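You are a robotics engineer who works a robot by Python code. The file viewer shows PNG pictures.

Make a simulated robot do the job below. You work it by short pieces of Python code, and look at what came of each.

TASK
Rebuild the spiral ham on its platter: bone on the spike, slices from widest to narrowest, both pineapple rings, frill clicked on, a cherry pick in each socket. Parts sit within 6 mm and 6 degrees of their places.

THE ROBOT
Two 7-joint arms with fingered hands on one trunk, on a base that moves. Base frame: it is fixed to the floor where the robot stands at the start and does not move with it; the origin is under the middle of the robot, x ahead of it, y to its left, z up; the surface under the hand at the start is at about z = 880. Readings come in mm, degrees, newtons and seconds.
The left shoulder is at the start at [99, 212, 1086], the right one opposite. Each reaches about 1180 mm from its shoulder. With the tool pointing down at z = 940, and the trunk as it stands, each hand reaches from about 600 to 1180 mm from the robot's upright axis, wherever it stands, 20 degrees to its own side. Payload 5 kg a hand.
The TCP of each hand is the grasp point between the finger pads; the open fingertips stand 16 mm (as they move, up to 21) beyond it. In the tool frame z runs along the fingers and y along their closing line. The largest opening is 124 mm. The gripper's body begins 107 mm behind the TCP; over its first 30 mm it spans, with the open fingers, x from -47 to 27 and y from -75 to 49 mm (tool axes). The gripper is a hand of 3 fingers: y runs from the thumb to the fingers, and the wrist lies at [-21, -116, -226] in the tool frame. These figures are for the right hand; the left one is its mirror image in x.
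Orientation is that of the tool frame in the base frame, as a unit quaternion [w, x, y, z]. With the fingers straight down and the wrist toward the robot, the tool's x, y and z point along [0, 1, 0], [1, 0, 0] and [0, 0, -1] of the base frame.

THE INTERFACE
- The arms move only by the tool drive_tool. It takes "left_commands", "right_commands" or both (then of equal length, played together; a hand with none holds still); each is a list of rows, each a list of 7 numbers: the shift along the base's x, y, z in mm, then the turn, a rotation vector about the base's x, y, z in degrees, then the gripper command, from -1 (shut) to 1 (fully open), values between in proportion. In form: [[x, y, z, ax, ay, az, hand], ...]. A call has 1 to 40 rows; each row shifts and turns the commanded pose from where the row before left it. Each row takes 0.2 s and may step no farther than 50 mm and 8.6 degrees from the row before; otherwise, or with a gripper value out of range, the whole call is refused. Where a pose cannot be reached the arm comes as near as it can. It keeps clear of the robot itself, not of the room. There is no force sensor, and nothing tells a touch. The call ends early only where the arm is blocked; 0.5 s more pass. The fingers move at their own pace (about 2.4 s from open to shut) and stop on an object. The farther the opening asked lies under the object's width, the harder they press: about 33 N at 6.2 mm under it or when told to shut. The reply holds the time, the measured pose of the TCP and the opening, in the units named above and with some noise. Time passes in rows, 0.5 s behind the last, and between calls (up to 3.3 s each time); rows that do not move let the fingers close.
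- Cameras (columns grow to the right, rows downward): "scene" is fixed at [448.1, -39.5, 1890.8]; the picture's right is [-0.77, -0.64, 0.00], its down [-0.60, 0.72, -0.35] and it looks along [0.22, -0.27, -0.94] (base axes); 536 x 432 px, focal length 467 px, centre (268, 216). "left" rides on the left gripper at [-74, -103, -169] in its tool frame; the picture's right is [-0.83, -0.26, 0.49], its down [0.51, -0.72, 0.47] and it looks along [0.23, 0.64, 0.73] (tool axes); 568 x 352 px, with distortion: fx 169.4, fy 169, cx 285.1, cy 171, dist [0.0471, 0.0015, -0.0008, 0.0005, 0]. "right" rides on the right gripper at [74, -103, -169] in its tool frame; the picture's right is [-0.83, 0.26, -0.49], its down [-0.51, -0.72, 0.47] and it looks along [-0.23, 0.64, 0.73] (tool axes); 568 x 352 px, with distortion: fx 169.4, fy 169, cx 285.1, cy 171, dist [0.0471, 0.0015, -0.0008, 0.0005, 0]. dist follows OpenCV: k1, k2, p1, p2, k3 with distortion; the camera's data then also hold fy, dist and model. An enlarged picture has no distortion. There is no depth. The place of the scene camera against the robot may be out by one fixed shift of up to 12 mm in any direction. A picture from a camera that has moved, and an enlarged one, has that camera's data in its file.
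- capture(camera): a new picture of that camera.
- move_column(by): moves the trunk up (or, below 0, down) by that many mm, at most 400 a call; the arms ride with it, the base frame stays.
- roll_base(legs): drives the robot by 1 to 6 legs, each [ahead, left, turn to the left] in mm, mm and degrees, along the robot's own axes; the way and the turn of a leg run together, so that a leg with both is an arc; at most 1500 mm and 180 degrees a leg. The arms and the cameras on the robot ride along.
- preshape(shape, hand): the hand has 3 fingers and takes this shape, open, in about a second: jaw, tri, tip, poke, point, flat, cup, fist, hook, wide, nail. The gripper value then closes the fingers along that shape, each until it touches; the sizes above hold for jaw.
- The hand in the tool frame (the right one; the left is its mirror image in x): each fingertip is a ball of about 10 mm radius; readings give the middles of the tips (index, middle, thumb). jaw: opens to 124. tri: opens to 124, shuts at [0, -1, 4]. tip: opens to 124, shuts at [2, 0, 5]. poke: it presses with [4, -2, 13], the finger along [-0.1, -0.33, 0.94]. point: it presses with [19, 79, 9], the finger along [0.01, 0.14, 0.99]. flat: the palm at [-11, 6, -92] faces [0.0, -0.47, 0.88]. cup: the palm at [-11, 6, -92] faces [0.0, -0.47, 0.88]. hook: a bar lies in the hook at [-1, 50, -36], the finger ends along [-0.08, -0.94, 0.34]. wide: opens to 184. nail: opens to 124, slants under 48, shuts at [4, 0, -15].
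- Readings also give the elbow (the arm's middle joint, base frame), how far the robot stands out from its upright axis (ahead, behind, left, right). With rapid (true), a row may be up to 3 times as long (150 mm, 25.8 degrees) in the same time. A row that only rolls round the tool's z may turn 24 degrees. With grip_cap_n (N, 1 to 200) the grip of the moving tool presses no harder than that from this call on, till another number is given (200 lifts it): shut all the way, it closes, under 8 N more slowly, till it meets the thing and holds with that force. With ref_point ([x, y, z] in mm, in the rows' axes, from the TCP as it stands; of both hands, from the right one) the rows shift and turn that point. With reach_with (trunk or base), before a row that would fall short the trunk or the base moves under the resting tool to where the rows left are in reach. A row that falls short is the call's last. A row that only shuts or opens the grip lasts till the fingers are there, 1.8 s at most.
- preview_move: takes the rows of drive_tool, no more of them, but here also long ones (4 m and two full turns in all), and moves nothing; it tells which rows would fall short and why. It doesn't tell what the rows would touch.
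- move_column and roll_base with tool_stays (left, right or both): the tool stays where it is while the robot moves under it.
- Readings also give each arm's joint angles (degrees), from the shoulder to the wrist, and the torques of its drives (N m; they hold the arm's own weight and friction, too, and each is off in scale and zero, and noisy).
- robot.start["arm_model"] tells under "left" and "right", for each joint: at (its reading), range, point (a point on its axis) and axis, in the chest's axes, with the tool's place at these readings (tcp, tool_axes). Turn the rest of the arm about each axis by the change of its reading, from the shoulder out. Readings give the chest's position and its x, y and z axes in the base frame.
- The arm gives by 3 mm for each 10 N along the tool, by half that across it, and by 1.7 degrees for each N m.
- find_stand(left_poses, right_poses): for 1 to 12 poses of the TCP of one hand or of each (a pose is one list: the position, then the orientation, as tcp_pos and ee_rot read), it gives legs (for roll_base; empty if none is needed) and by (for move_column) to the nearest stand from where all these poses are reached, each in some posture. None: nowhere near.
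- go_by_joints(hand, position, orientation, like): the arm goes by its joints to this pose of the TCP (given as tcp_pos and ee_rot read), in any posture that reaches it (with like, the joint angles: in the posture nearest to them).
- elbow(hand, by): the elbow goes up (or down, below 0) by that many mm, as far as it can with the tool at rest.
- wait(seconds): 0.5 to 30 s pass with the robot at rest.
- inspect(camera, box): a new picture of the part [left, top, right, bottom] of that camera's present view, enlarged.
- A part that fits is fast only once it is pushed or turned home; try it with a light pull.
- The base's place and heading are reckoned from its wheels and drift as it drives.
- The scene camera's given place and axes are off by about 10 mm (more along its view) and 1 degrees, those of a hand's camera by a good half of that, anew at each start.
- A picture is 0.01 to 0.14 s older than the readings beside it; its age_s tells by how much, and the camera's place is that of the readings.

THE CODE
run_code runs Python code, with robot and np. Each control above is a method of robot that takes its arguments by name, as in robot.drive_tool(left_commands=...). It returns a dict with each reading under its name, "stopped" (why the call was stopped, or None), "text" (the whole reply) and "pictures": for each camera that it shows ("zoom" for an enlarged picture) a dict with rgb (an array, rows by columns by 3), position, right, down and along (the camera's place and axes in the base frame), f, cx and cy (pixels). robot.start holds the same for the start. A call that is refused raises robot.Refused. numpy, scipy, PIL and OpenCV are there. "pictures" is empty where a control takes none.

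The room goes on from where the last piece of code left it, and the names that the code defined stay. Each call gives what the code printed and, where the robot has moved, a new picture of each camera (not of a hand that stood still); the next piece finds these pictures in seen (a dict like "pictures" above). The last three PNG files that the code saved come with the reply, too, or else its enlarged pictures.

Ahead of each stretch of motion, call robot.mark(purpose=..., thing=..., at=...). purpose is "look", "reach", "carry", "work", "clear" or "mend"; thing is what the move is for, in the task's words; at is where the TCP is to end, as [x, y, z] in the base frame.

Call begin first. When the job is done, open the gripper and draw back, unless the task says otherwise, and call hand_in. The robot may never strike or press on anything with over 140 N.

Request:
begin()

```text
The code runs in /workdir/runs/start0.
t: 0.0
left_tcp_pos: [862.1, -35.0, 1122.9]
left_ee_rot: [0.0, 0.707, 0.707, 0.001]
left_gripper_width: 123.4
left_shape: jaw
left_fingertips: [[-8.5, 70.8, 4.6], [15.5, 70.4, 5.5], [0.6, -71.9, 2.1]]
left_joint angles: [120.9, 11.6, -47.1, 83.7, 42.2, -109.3, 47.1]
left_joint torques: [47.35, 5.17, 12.07, 5.89, -1.47, 1.53, 0.11]
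left_elbow: [573.7, 281.2, 1064.8]
right_tcp_pos: [483.3, -496.6, 1141.8]
right_ee_rot: [0.0, 0.706, 0.708, 0.0]
right_gripper_width: 123.4
right_shape: jaw
right_fingertips: [[9.1, 71.1, 3.8], [-16.1, 72.6, 5.0], [0.0, -71.7, 1.9]]
right_joint angles: [19.2, 82.9, 65.4, 124.1, 92.8, -101.7, 28.2]
right_joint torques: [8.67, 33.94, 13.06, -5.01, -0.21, 1.38, 0.28]
right_elbow: [104.3, -689.8, 1054.9]
trunk travel left (down, up): [-275.0, 288.0]
robot x, y, heading: [2.9, -0.6, 0.0]
stands out: [957.0, 297.0, 373.0, 771.0]
chest position: [82.7, 0.9, 1097.8]
chest axes: [[0.8074, 0.0, -0.59], [0.0, 1.0, 0.0], [0.59, 0.0, 0.8074]]
at 0 s; pictures: scene, right, left
```

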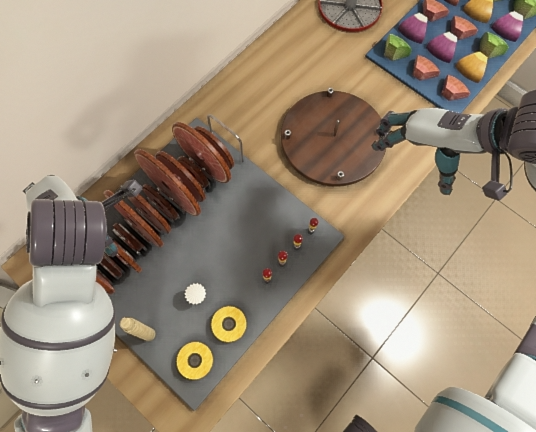

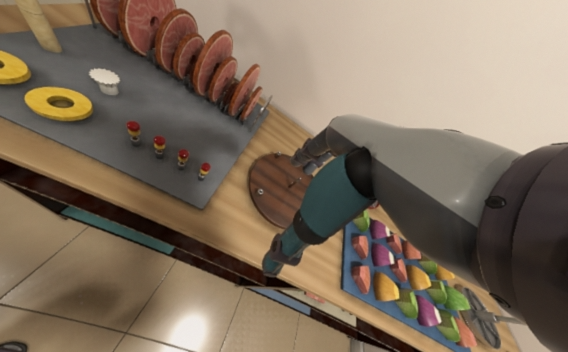

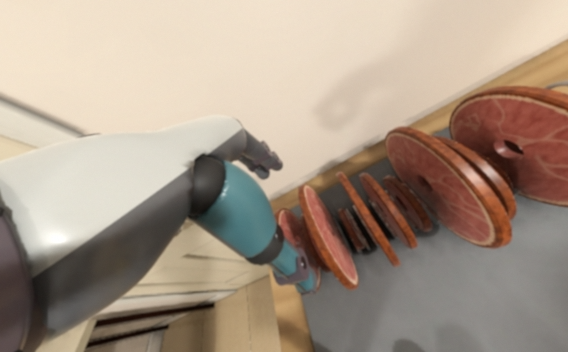

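```python
import numpy as np, cv2, json
from PIL import Image
print(robot.start.keys())
for k,v in robot.start['pictures'].items():
    print(k,{a:(b if a!='rgb' else b.shape) for a,b in v.items()})
print(robot.start['arm_model'])
r=robot.inspect(camera='scene',box=[260,70,410,200])
print({a:(b if a!='rgb' else b.shape) for a,b in r['pictures']['zoom'].items()})
r=robot.inspect(camera='scene',box=[80,100,260,300])
r=robot.inspect(camera='scene',box=[100,200,340,410])
```

```text
dict_keys(['stopped', 'text', 't', 'left_tcp_pos', 'left_ee_rot', 'left_gripper_width', 'left_shape', 'left_fingertips', 'left_joint angles', 'left_joint torques', 'left_elbow', 'right_tcp_pos', 'right_ee_rot', 'right_gripper_width', 'right_shape', 'right_fingertips', 'right_joint angles', 'right_joint torques', 'right_elbow', 'trunk travel left (down, up)', 'robot x, y, heading', 'stands out', 'chest position', 'chest axes', 'pictures', 'arm_model'])
scene {'position': array([ 448.1,  -39.5, 1890.8]), 'right': array([-0.7673, -0.6413,  0.    ]), 'down': array([-0.6008,  0.7189, -0.3496]), 'along': array([ 0.2242, -0.2683, -0.9369]), 'f': 466.7, 'cx': 268.0, 'cy': 216.0, 'age_s': 0.06, 'rgb': (432, 536, 3)}
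right {'position': array([ 381.1, -422.3, 1312.3]), 'right': array([ 0.2617, -0.8302,  0.4922]), 'down': array([-0.7221, -0.5068, -0.4708]), 'along': array([ 0.6403, -0.2322, -0.7322]), 'f': 169.4, 'cx': 285.1, 'cy': 171.0, 'fy': 169.0, 'dist': array([ 0.0471,  0.0015, -0.0008,  0.0005,  0.    ]), 'model': 'radial', 'age_s': 0.047, 'rgb': (352, 568, 3)}
left {'position': array([ 759.2, -108.3, 1291.4]), 'right': array([-0.2609, -0.8302, -0.4926]), 'down': array([-0.7222,  0.5065, -0.4711]), 'along': array([ 0.6406,  0.2329, -0.7317]), 'f': 169.4, 'cx': 285.1, 'cy': 171.0, 'fy': 169.0, 'dist': array([ 0.0471,  0.0015, -0.0008,  0.0005,  0.    ]), 'model': 'radial', 'age_s': 0.037, 'rgb': (352, 568, 3)}
{'left': {'at': [120.9, 11.56, -47.09, 83.7, 42.19, -109.33, 47.13], 'range': [[-66.0, 170.0], [-23.0, 147.0], [-147.0, 147.0], [2.0, 144.0], [-164.0, 164.0], [-115.0, 115.0], [-172.0, 172.0]], 'point': [[20.0, 127.9, 0.0], [20.0, 211.7, 0.0], [140.6, 240.5, 72.2], [414.2, 281.8, 264.4], [426.7, 194.1, 380.1], [387.6, -13.5, 593.6], [440.2, -13.5, 577.6]], 'axis': [[0.0, -1.0, 0.0], [-0.5135, 0.0, 0.8581], [-0.8407, -0.2004, -0.5031], [0.4932, -0.667, -0.5585], [0.1301, 0.6913, -0.7107], [-0.2123, -0.6808, -0.701], [-0.957, -0.0004, 0.2901]], 'slides': [False, False, False, False, False, False, False], 'tcp': [614.1, -34.8, 479.7], 'tool_axes': [[-0.0005, 1.0, -0.0005], [0.8076, 0.0007, 0.5897], [0.5897, -0.0001, -0.8076]]}, 'right': {'at': [19.25, 82.85, 65.39, 124.08, 92.84, -101.68, 28.16], 'range': [[-66.0, 170.0], [-23.0, 147.0], [-147.0, 147.0], [2.0, 144.0], [-164.0, 164.0], [-115.0, 115.0], [-172.0, 172.0]], 'point': [[20.0, -128.0, 0.0], [20.0, -211.7, 0.0], [25.9, -354.1, -16.9], [43.1, -690.5, -20.7], [54.2, -657.0, 120.8], [71.1, -518.1, 386.5], [123.7, -518.1,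 370.6]], 'axis': [[0.0, -1.0, 0.0], [-0.9441, 0.0, -0.3296], [0.041, -0.9922, -0.1175], [-0.9946, -0.0518, 0.0904], [0.0563, 0.4622, 0.885], [0.1368, -0.8816, 0.4518], [0.9571, 0.0, -0.2898]], 'slides': [False, False, False, False, False, False, False], 'tcp': [297.6, -496.8, 272.7], 'tool_axes': [[-0.0001, 1.0, -0.0001], [0.8074, 0.0001, 0.59], [0.59, 0.0, -0.8074]]}}
{'position': array([ 448.1,  -39.5, 1890.8]), 'right': array([-0.7673, -0.6413,  0.    ]), 'down': array([-0.6008,  0.7189, -0.3496]), 'along': array([ 0.2242, -0.2683, -0.9369]), 'f': 1550.9, 'cx': 45.4, 'cy': 485.2, 'age_s': 0.06, 'rgb': (432, 536, 3)}
at 0 s; pictures: 002_zoom.png, 003_zoom.png, 004_zoom.png
```

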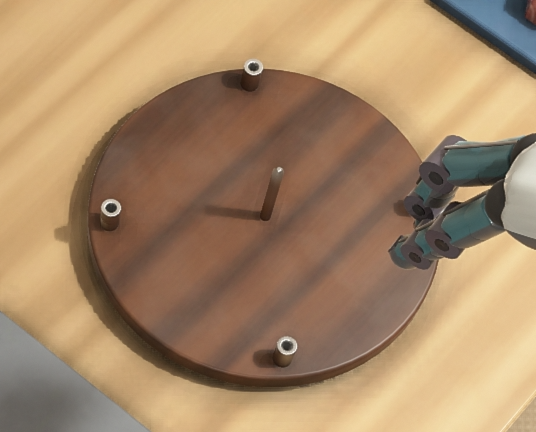

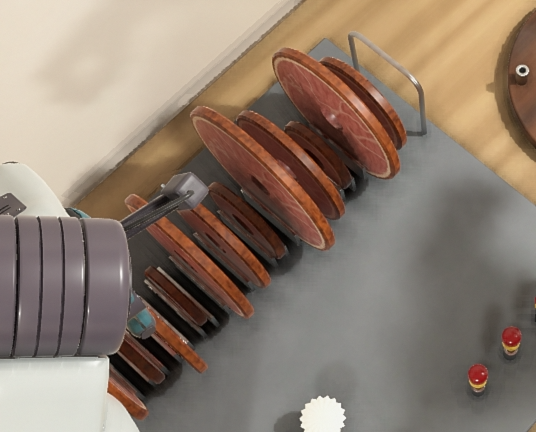

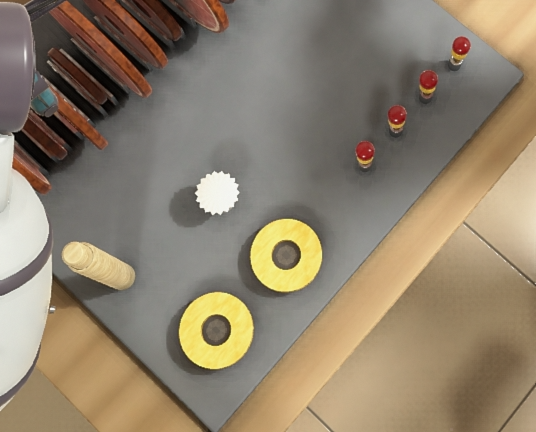

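```python
Z={}
def zoom(cam,box,name=None):
    r=robot.inspect(camera=cam,box=box)
    p=r['pictures']['zoom']
    if name: Z[name]=p
    return p
p=zoom('right',[0,0,280,150],'r_rack')
p=zoom('right',[0,30,140,130],'r_ring')
p=zoom('right',[110,100,230,200],'r_picks')
```

```text
at 0 s; pictures: 005_zoom.png, 006_zoom.png, 007_zoom.png
```

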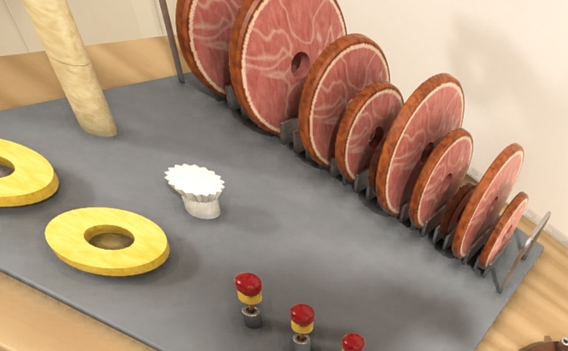

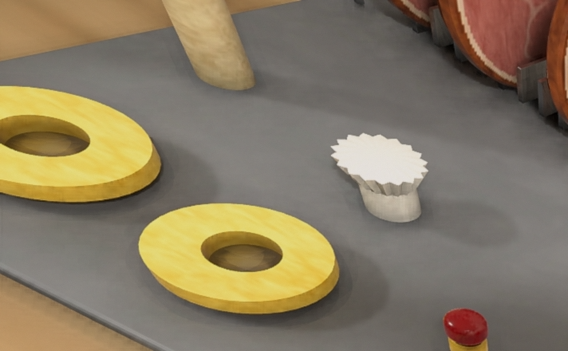

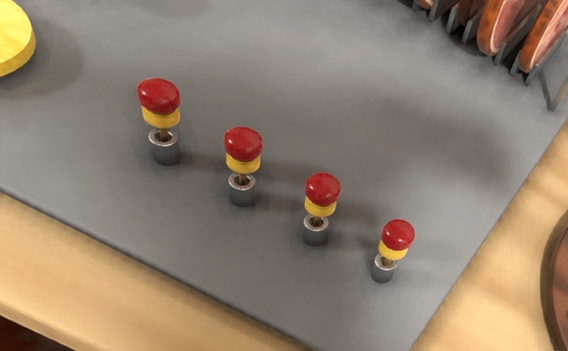

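```python
p=zoom('left',[260,140,460,300],'l_rack1')
p=zoom('left',[370,70,568,260],'l_rack2')
p=zoom('right',[230,130,350,240],'r_plat')
```

```text
at 0 s; pictures: 008_zoom.png, 009_zoom.png, 010_zoom.png
```

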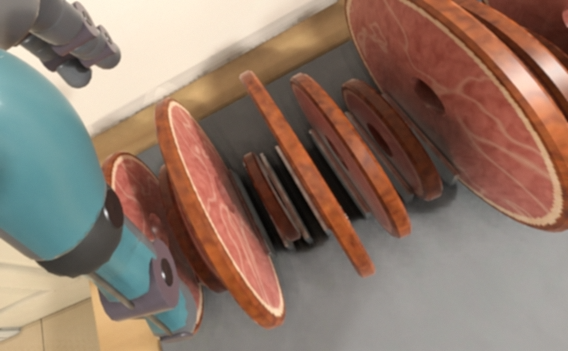

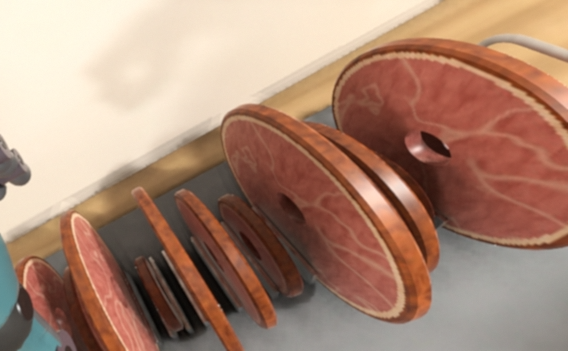

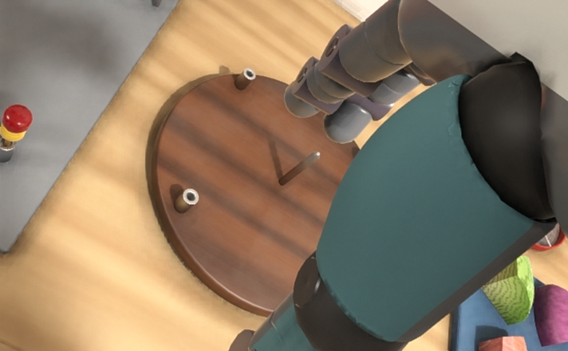

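```python
from scipy.spatial.transform import Rotation as Rot
from scipy.optimize import least_squares
def ray(p,u,v):
    if 'dist' in p and p.get('dist') is not None:
        K=np.array([[p['f'],0,p['cx']],[0,p.get('fy',p['f']),p['cy']],[0,0,1.]])
        xy=cv2.undistortPoints(np.array([[[u,v]]],float),K,np.array(p['dist'],float))[0,0]
    else:
        xy=np.array([(u-p['cx'])/p['f'],(v-p['cy'])/p.get('fy',p['f'])])
    d=xy[0]*np.array(p['right'])+xy[1]*np.array(p['down'])+np.array(p['along'])
    return np.array(p['position'],float),d/np.linalg.norm(d)
def onz(p,u,v,z):
    o,d=ray(p,u,v); return o+d*(z-o[2])/d[2]
def onplane(p,u,v,P0,n):
    o,d=ray(p,u,v); return o+d*np.dot(np.array(P0)-o,n)/np.dot(d,n)
def proj(p,P):
    P=np.atleast_2d(np.array(P,float))-np.array(p['position'])
    x=P@np.array(p['right']);y=P@np.array(p['down']);z=P@np.array(p['along'])
    x=x/z;y=y/z
    if 'dist' in p and p.get('dist') is not None:
        k1,k2,p1,p2,k3=p['dist'];r2=x*x+y*y;g=1+k1*r2+k2*r2**2+k3*r2**3
        x,y=x*g+2*p1*x*y+p2*(r2+2*x*x),y*g+p1*(r2+2*y*y)+2*p2*x*y
    return np.stack([p['cx']+p['f']*x,p['cy']+p.get('fy',p['f'])*y],1)
def tri(obs):
    A=np.zeros((3,3));b=np.zeros(3);R=[]
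    for p,u,v in obs:
        o,d=ray(p,u,v);M=np.eye(3)-np.outer(d,d);A+=M;b+=M@o;R.append((o,M))
    X=np.linalg.solve(A,b)
    return X,[round(float(np.linalg.norm(M@(X-o))),1) for o,M in R]
np.set_printoptions(precision=1,suppress=True,linewidth=160)
def save(p,name,s=2):
    im=cv2.resize(p['rgb'],None,fx=s,fy=s,interpolation=cv2.INTER_CUBIC)
    Image.fromarray(im).save(name)
S0=robot.start['pictures']
p=zoom('right',[70,0,180,70],'r_rackA'); save(p,'a.png')
p=zoom('right',[150,10,280,130],'r_rackB'); save(p,'b.png')
p=zoom('scene',[85,170,185,300],'s_rackA'); save(p,'c.png')
```

```text
at 0 s; pictures: a.png, b.png, c.png
```

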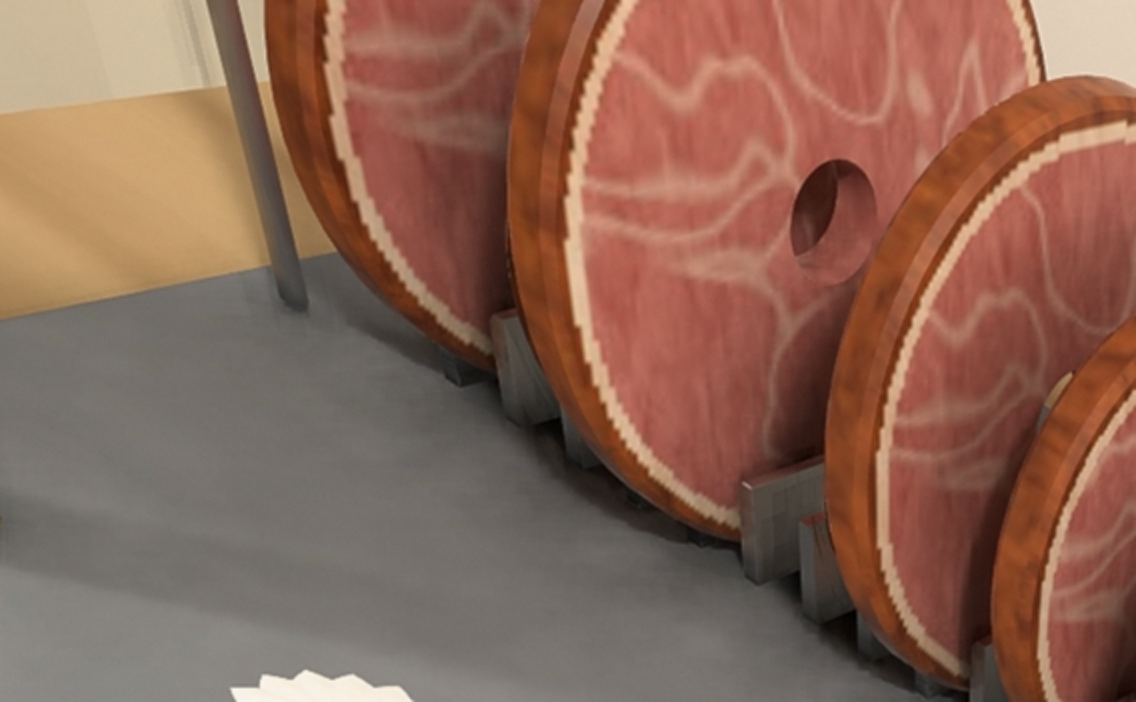

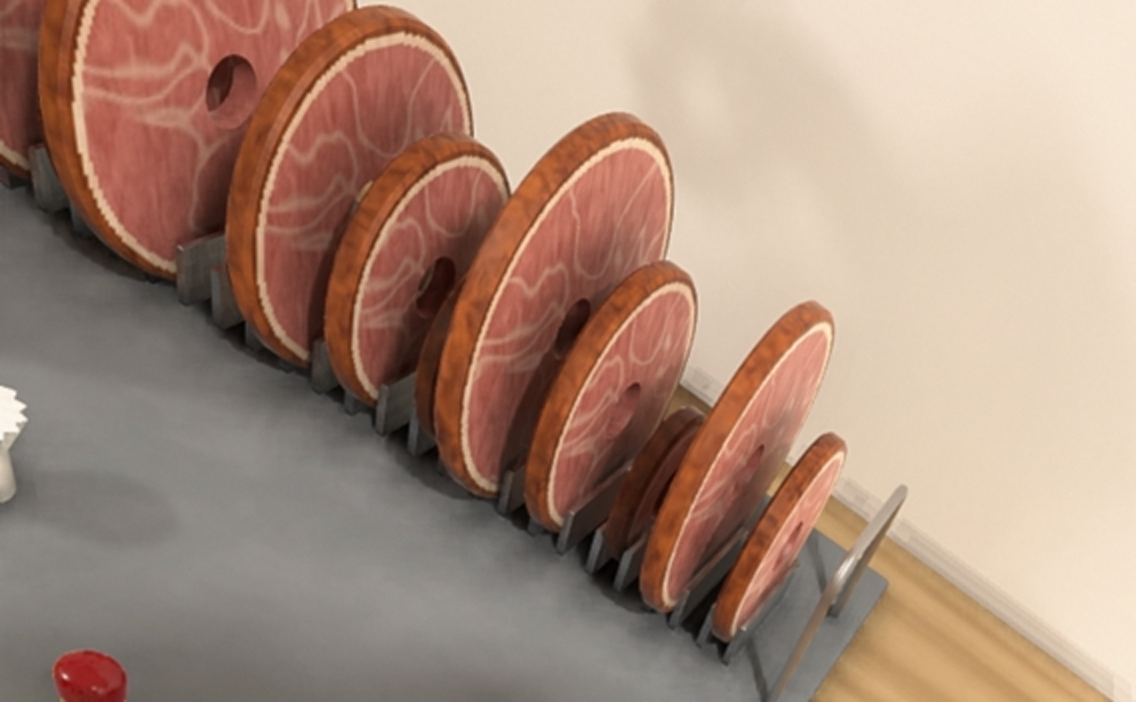

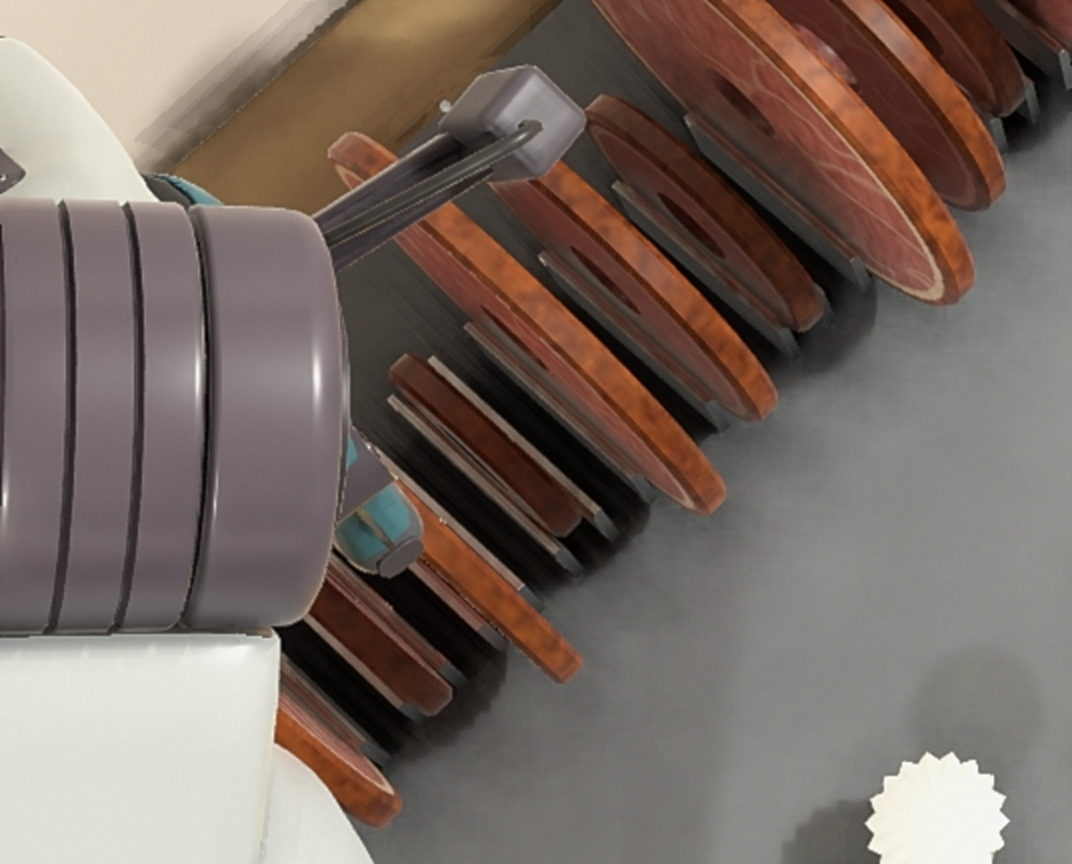

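```python
sc=S0['scene'];rc=S0['right'];lc=S0['left']
for n,(u,v) in dict(c1=(343,237),c2=(195,409),c3=(200,117),plat=(334,138),bone=(150,335),frill=(195,294),r1=(229,324),r2=(195,361),pk1=(267,274),pk4=(313,223),wall=(250,45),wall2=(100,170),edge=(300,325),edge2=(480,125)).items():
    print(n,onz(sc,u,v,880))
p=zoom('scene',[110,305,170,355],'s_bone'); save(p,'a.png')
p=zoom('scene',[170,270,260,390],'s_rings'); save(p,'b.png')
p=zoom('scene',[250,210,335,290],'s_picks'); save(p,'c.png')
```

```text
c1 [ 526.5 -399.2  880. ]
c2 [537.6  81.4 880. ]
c3 [ 991.1 -423.   880. ]
plat [ 696.8 -590.8  880. ]
bone [709.2  36.5 880. ]
frill [695.7 -88.1 880. ]
r1 [596.4 -87.5 880. ]
r2 [600.4  14.  880. ]
pk1 [ 604.  -222.6  880. ]
pk4 [ 599.6 -382.1  880. ]
wall [1040.4 -673.1  880. ]
wall2 [1074.9 -160.8  880. ]
edge [ 479.1 -182.8  880. ]
edge2 [ 439.7 -853.7  880. ]
at 0 s; pictures: a.png, b.png, c.png
```

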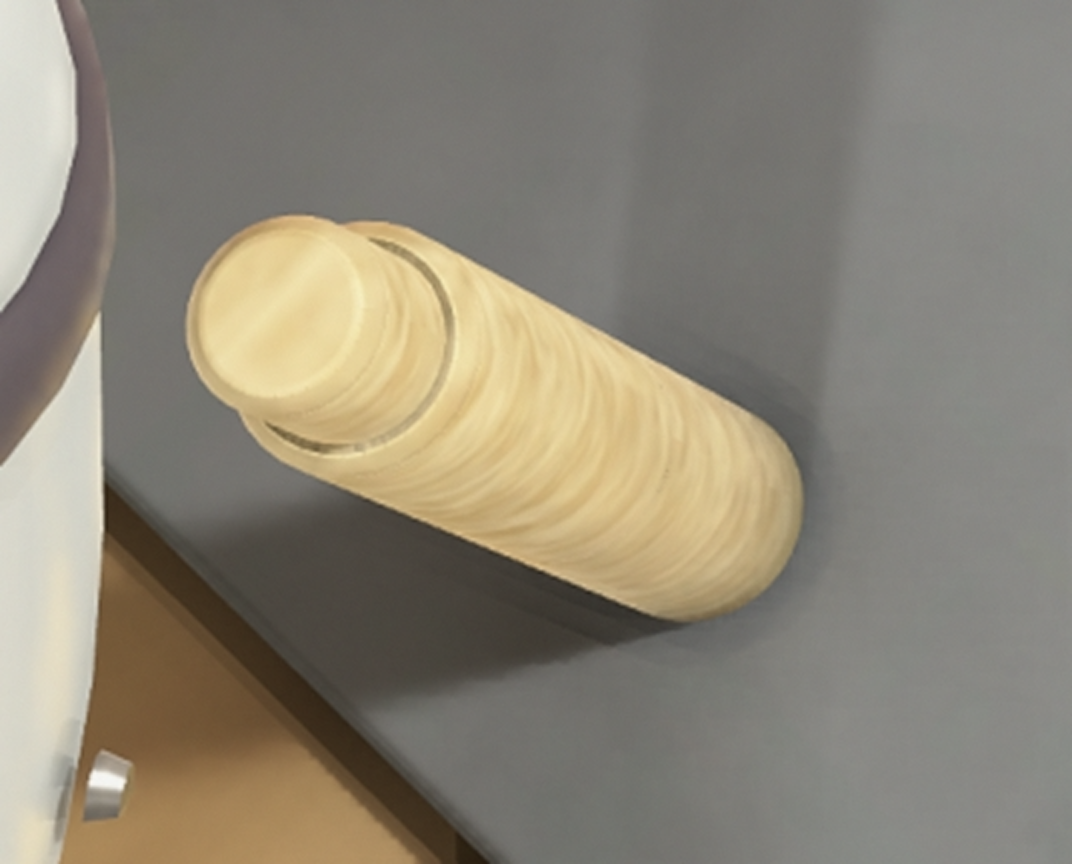

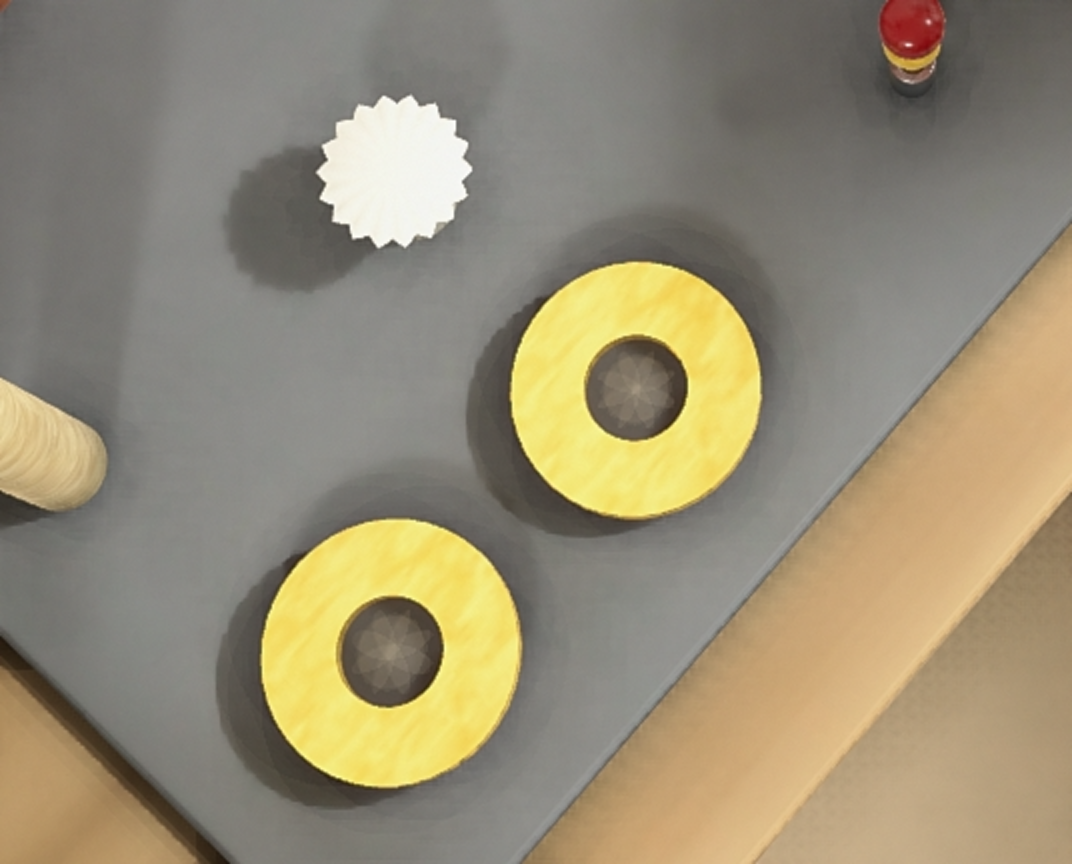

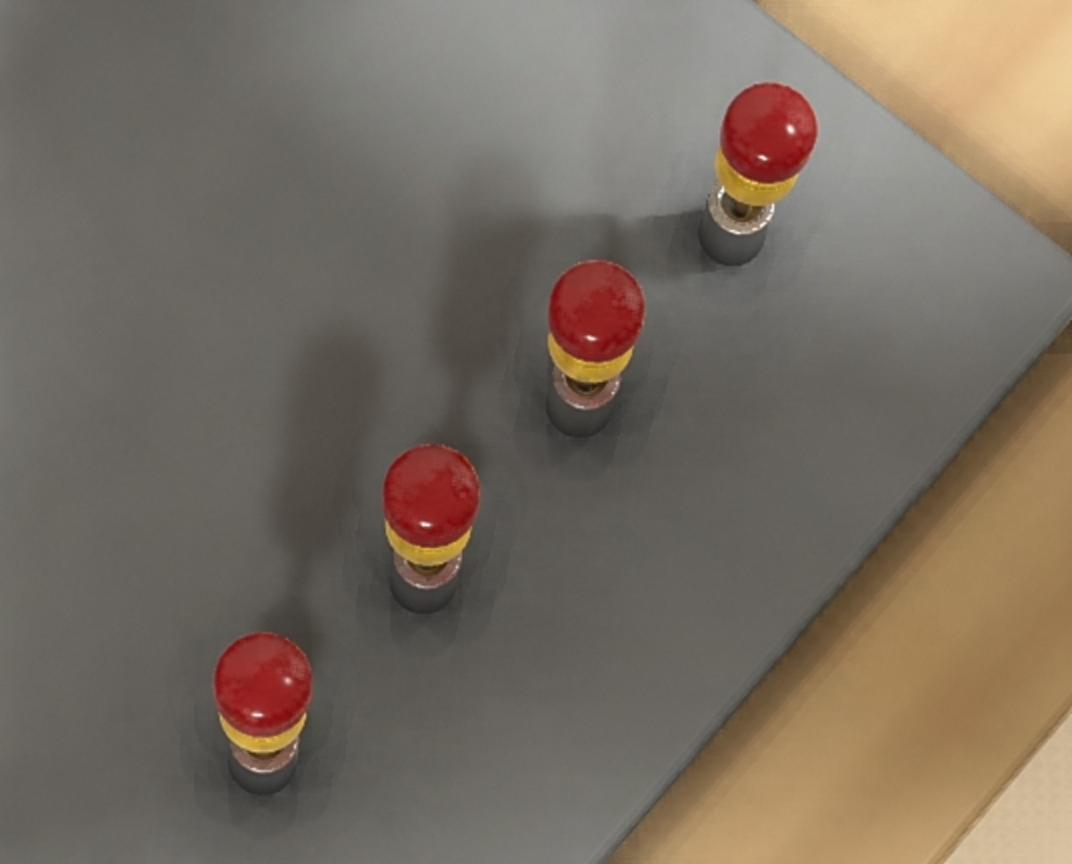

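```python
import time
def zat(cam,u,v,mag=6,name=None):
    W,H=(536,432) if cam=='scene' else (568,352)
    w,h=W/mag,H/mag
    l=min(max(u-w/2,0),W-w);t=min(max(v-h/2,0),H-h)
    p=zoom(cam,[int(round(l)),int(round(t)),int(round(l+w)),int(round(t+h))],name)
    p['cam']=cam
    return p
def grid(p,s=2,step=50,marks=None):
    im=cv2.resize(p['rgb'],None,fx=s,fy=s,interpolation=cv2.INTER_CUBIC).copy()
    if marks is not None:
        for m in marks:
            for u,v in np.atleast_2d(m):
                if np.isfinite(u) and abs(u)<5000 and abs(v)<5000: cv2.circle(im,(int(round((u+.5)*s-.5)),int(round((v+.5)*s-.5))),1,(0,255,0),-1)
    return im
def show(p,name,s=2,marks=None):
    Image.fromarray(grid(p,s,marks=marks)).save(name)
p=zat('scene',325,135,4.5,'s_plat');show(p,'a.png')
p=zat('right',285,180,6,'r_plat6');show(p,'b.png')
p=zat('right',168,150,6,'r_picks6');show(p,'c.png')
for n in ['s_plat','r_plat6','r_picks6']: print({a:b for a,b in Z[n].items() if a!='rgb'})
```

```text
{'position': array([ 448.1,  -39.5, 1890.8]), 'right': array([-0.8, -0.6,  0. ]), 'down': array([-0.6,  0.7, -0.3]), 'along': array([ 0.2, -0.3, -0.9]), 'f': 2084.6, 'cx': 13.4, 'cy': 577.8, 'age_s': 0.06, 'cam': 'scene'}
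{'position': array([ 381.1, -422.3, 1312.3]), 'right': array([ 0.3, -0.8,  0.5]), 'down': array([-0.7, -0.5, -0.5]), 'along': array([ 0.6, -0.2, -0.7]), 'f': 1024.5, 'cx': 284.6, 'cy': 120.9, 'age_s': 0.047, 'cam': 'right'}
{'position': array([ 381.1, -422.3, 1312.3]), 'right': array([ 0.3, -0.8,  0.5]), 'down': array([-0.7, -0.5, -0.5]), 'along': array([ 0.6, -0.2, -0.7]), 'f': 1034.3, 'cx': 976.7, 'cy': 302.2, 'age_s': 0.047, 'cam': 'right'}
at 0 s; pictures: a.png, b.png, c.png
```

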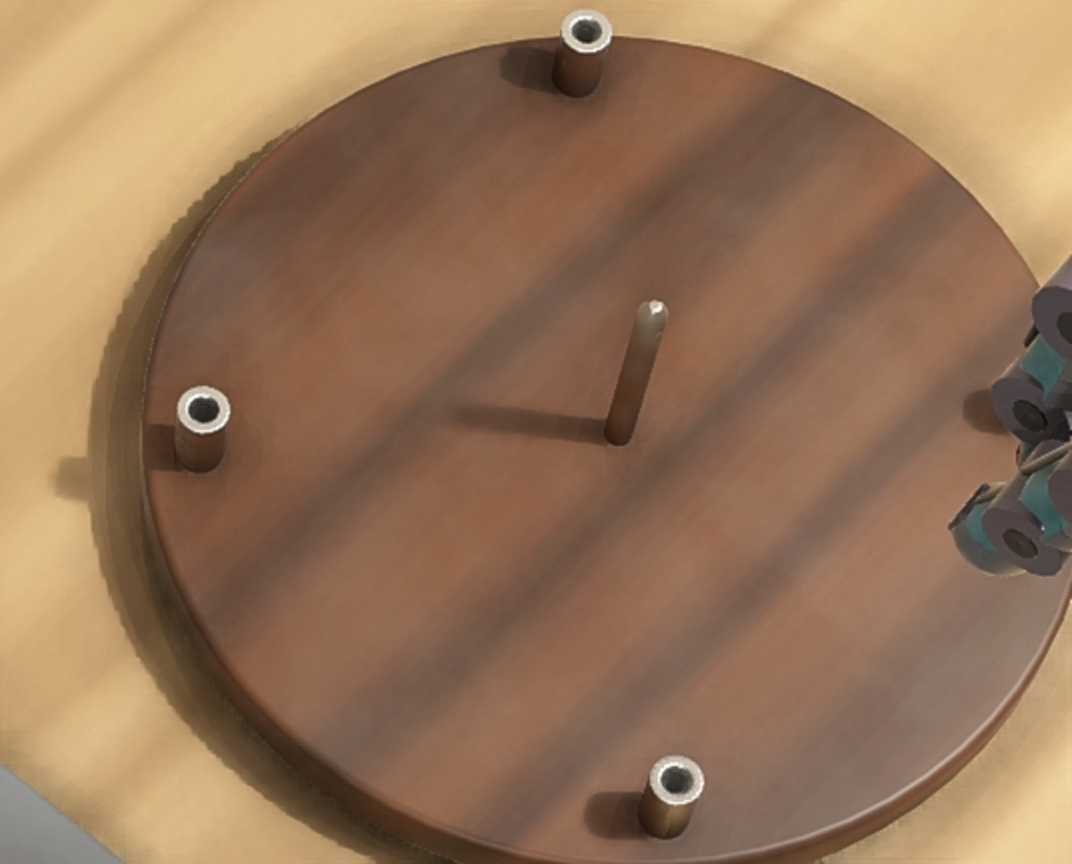

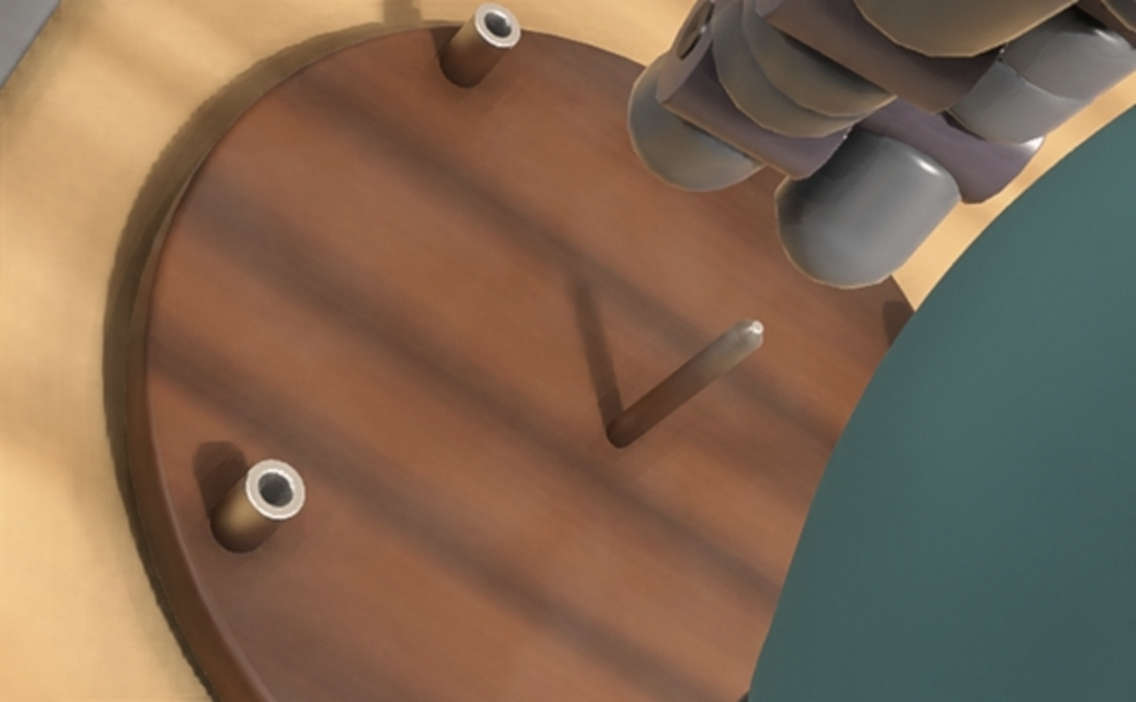

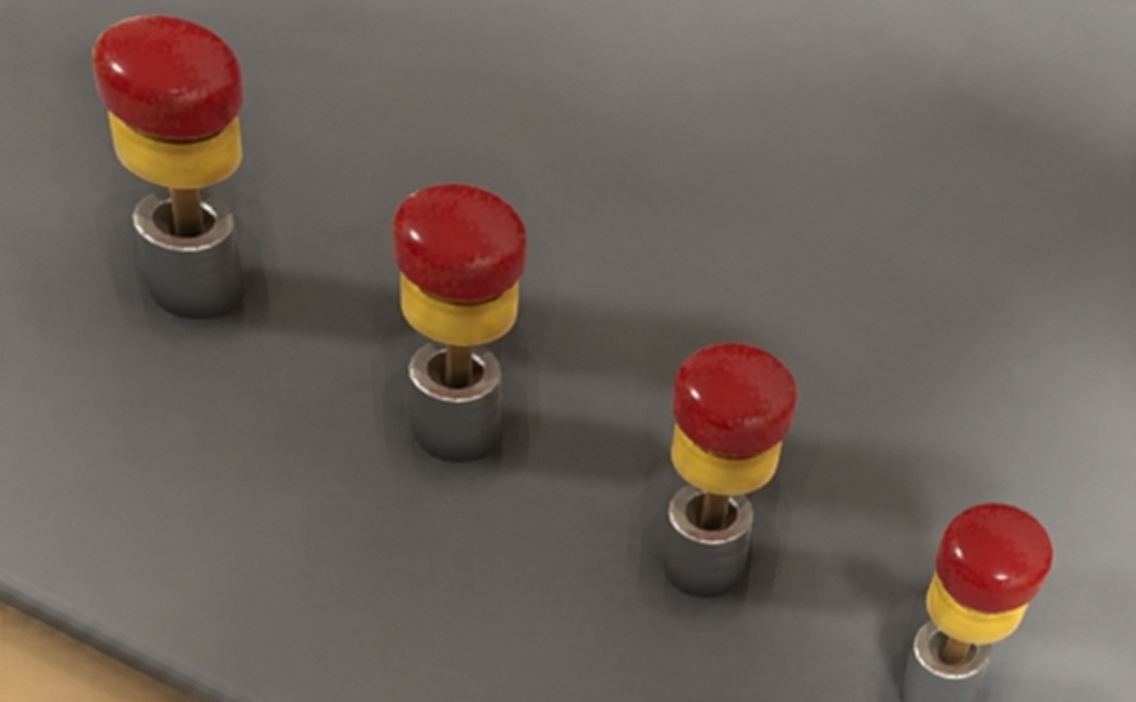

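```python
p=zat('right',55,95,6,'r_ring6');show(p,'a.png')
p=zat('right',50,28,6,'r_bone6');show(p,'b.png')
p=zat('right',235,110,6,'r_end6');show(p,'c.png')
```

```text
at 0 s; pictures: a.png, b.png, c.png
```

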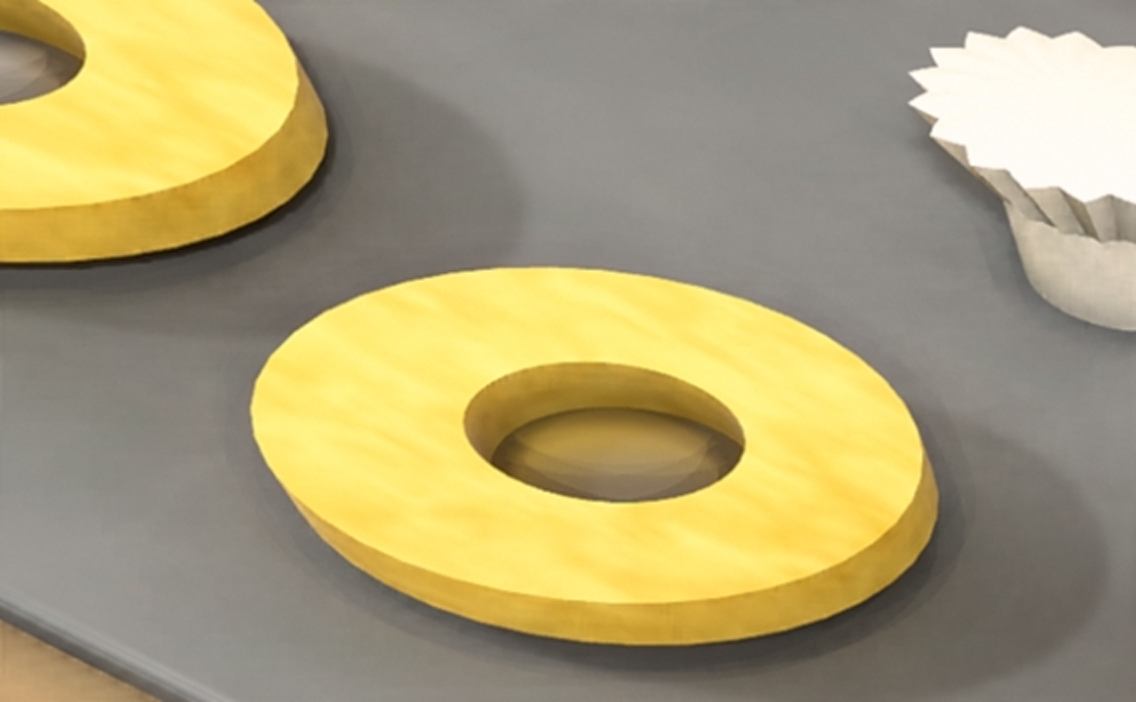

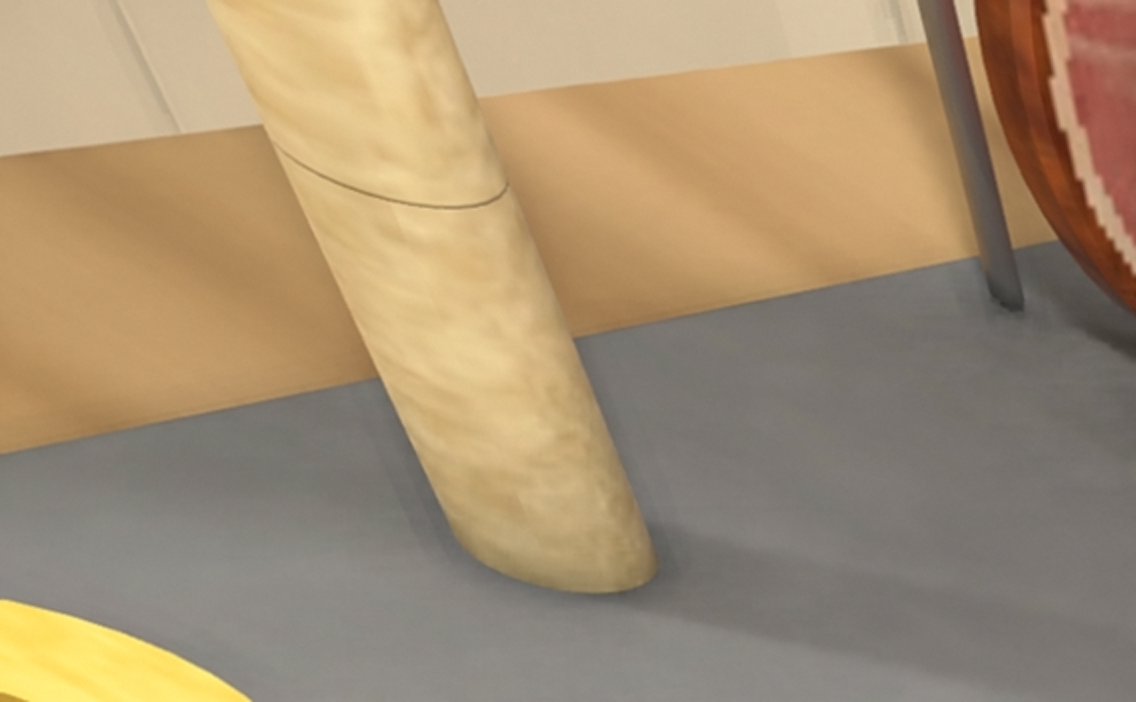

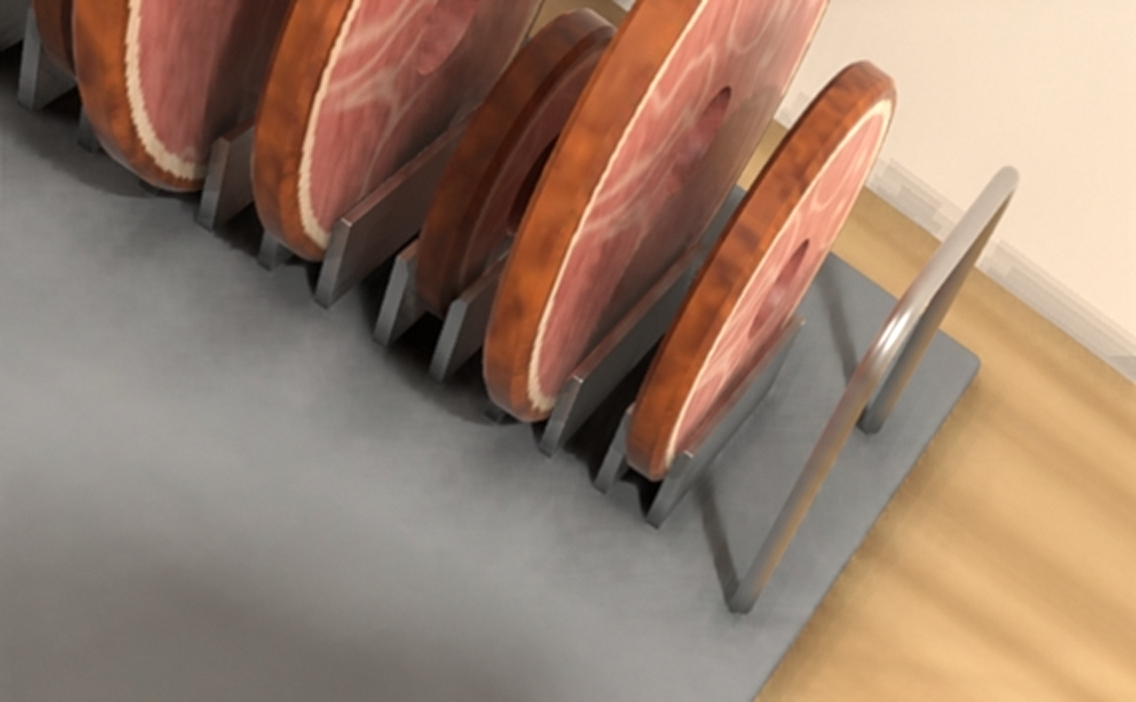

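```python
p=zat('scene',208,152,5,'s_end');show(p,'a.png')
p=zat('scene',165,195,5,'s_mid');show(p,'b.png')
p=zat('right',200,185,6,'r_corner');show(p,'c.png')
```

```text
at 0 s; pictures: a.png, b.png, c.png
```

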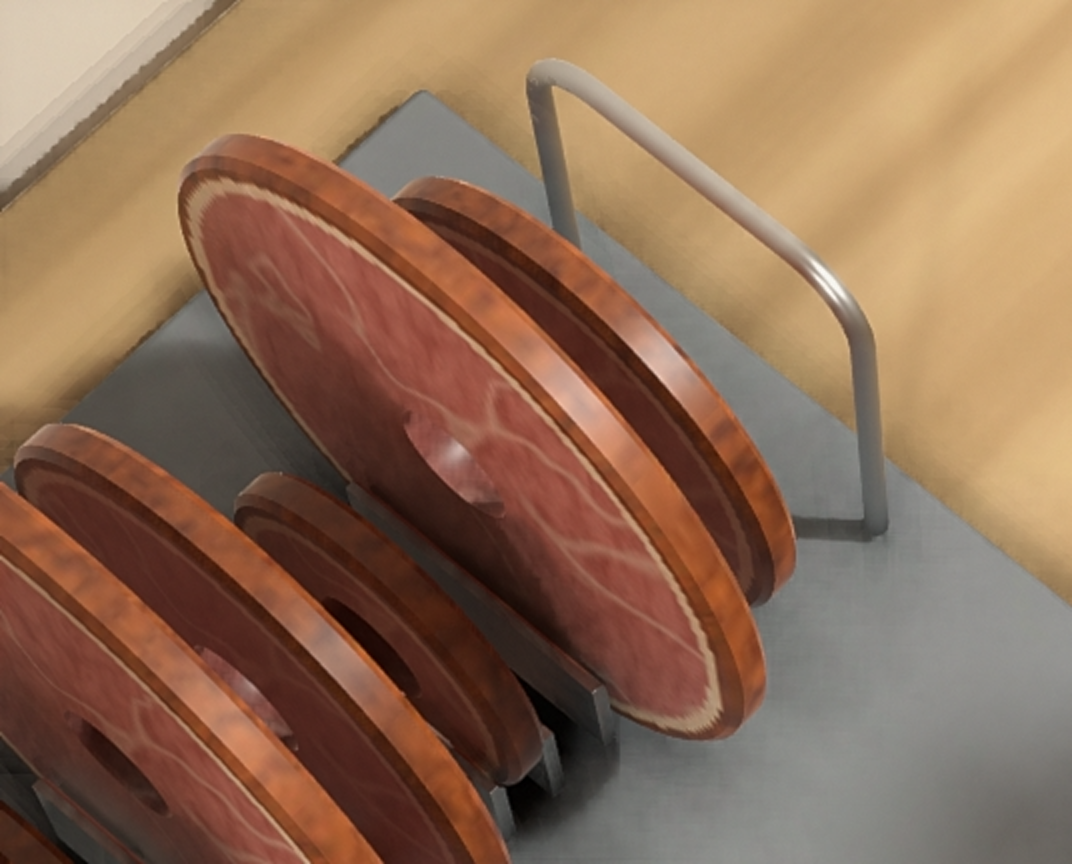

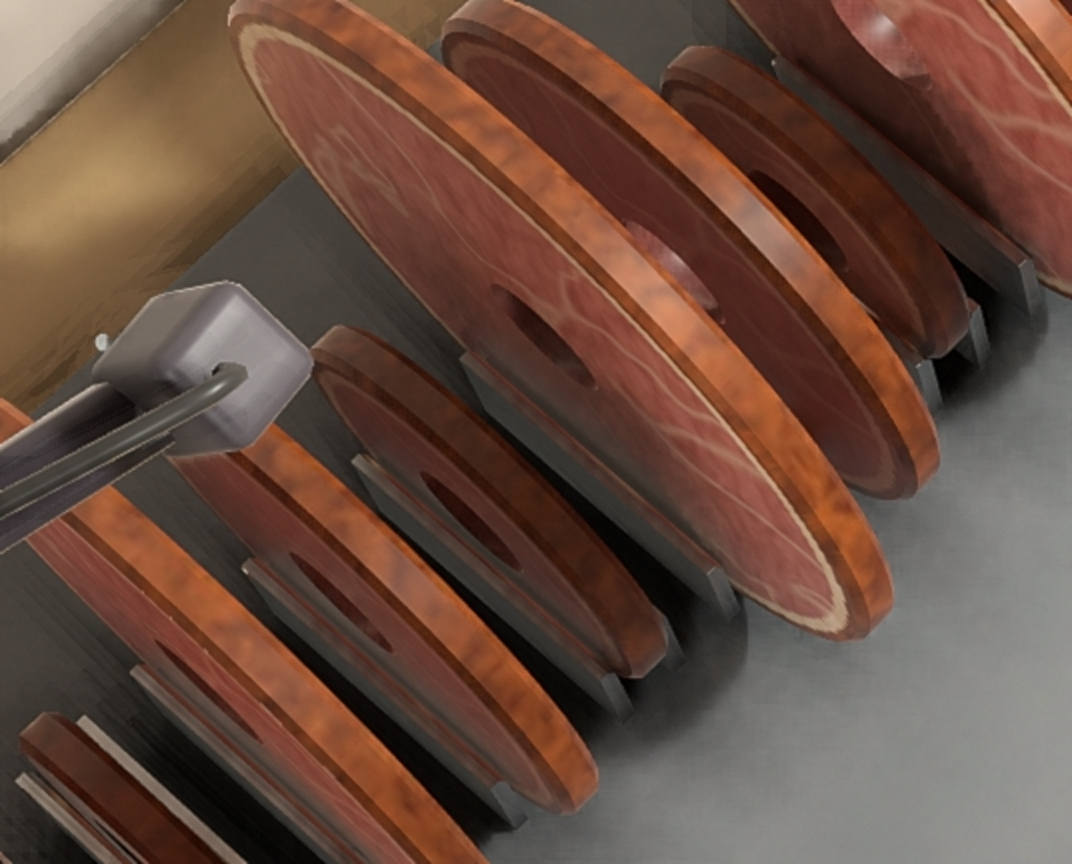

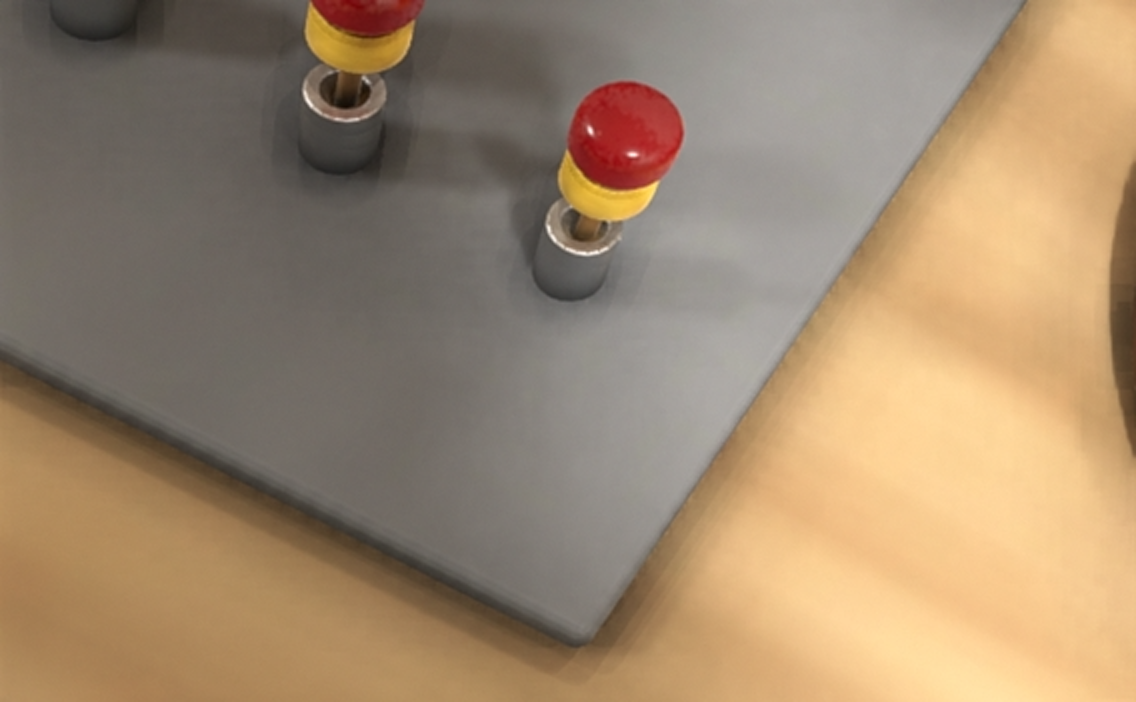

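```python
p=zat('scene',330,232,6,'s_corner');show(p,'a.png')
p=zat('left',385,232,6,'l_div');show(p,'b.png')
p=zat('left',310,262,6,'l_div2');show(p,'c.png')
```

```text
at 0 s; pictures: a.png, b.png, c.png
```

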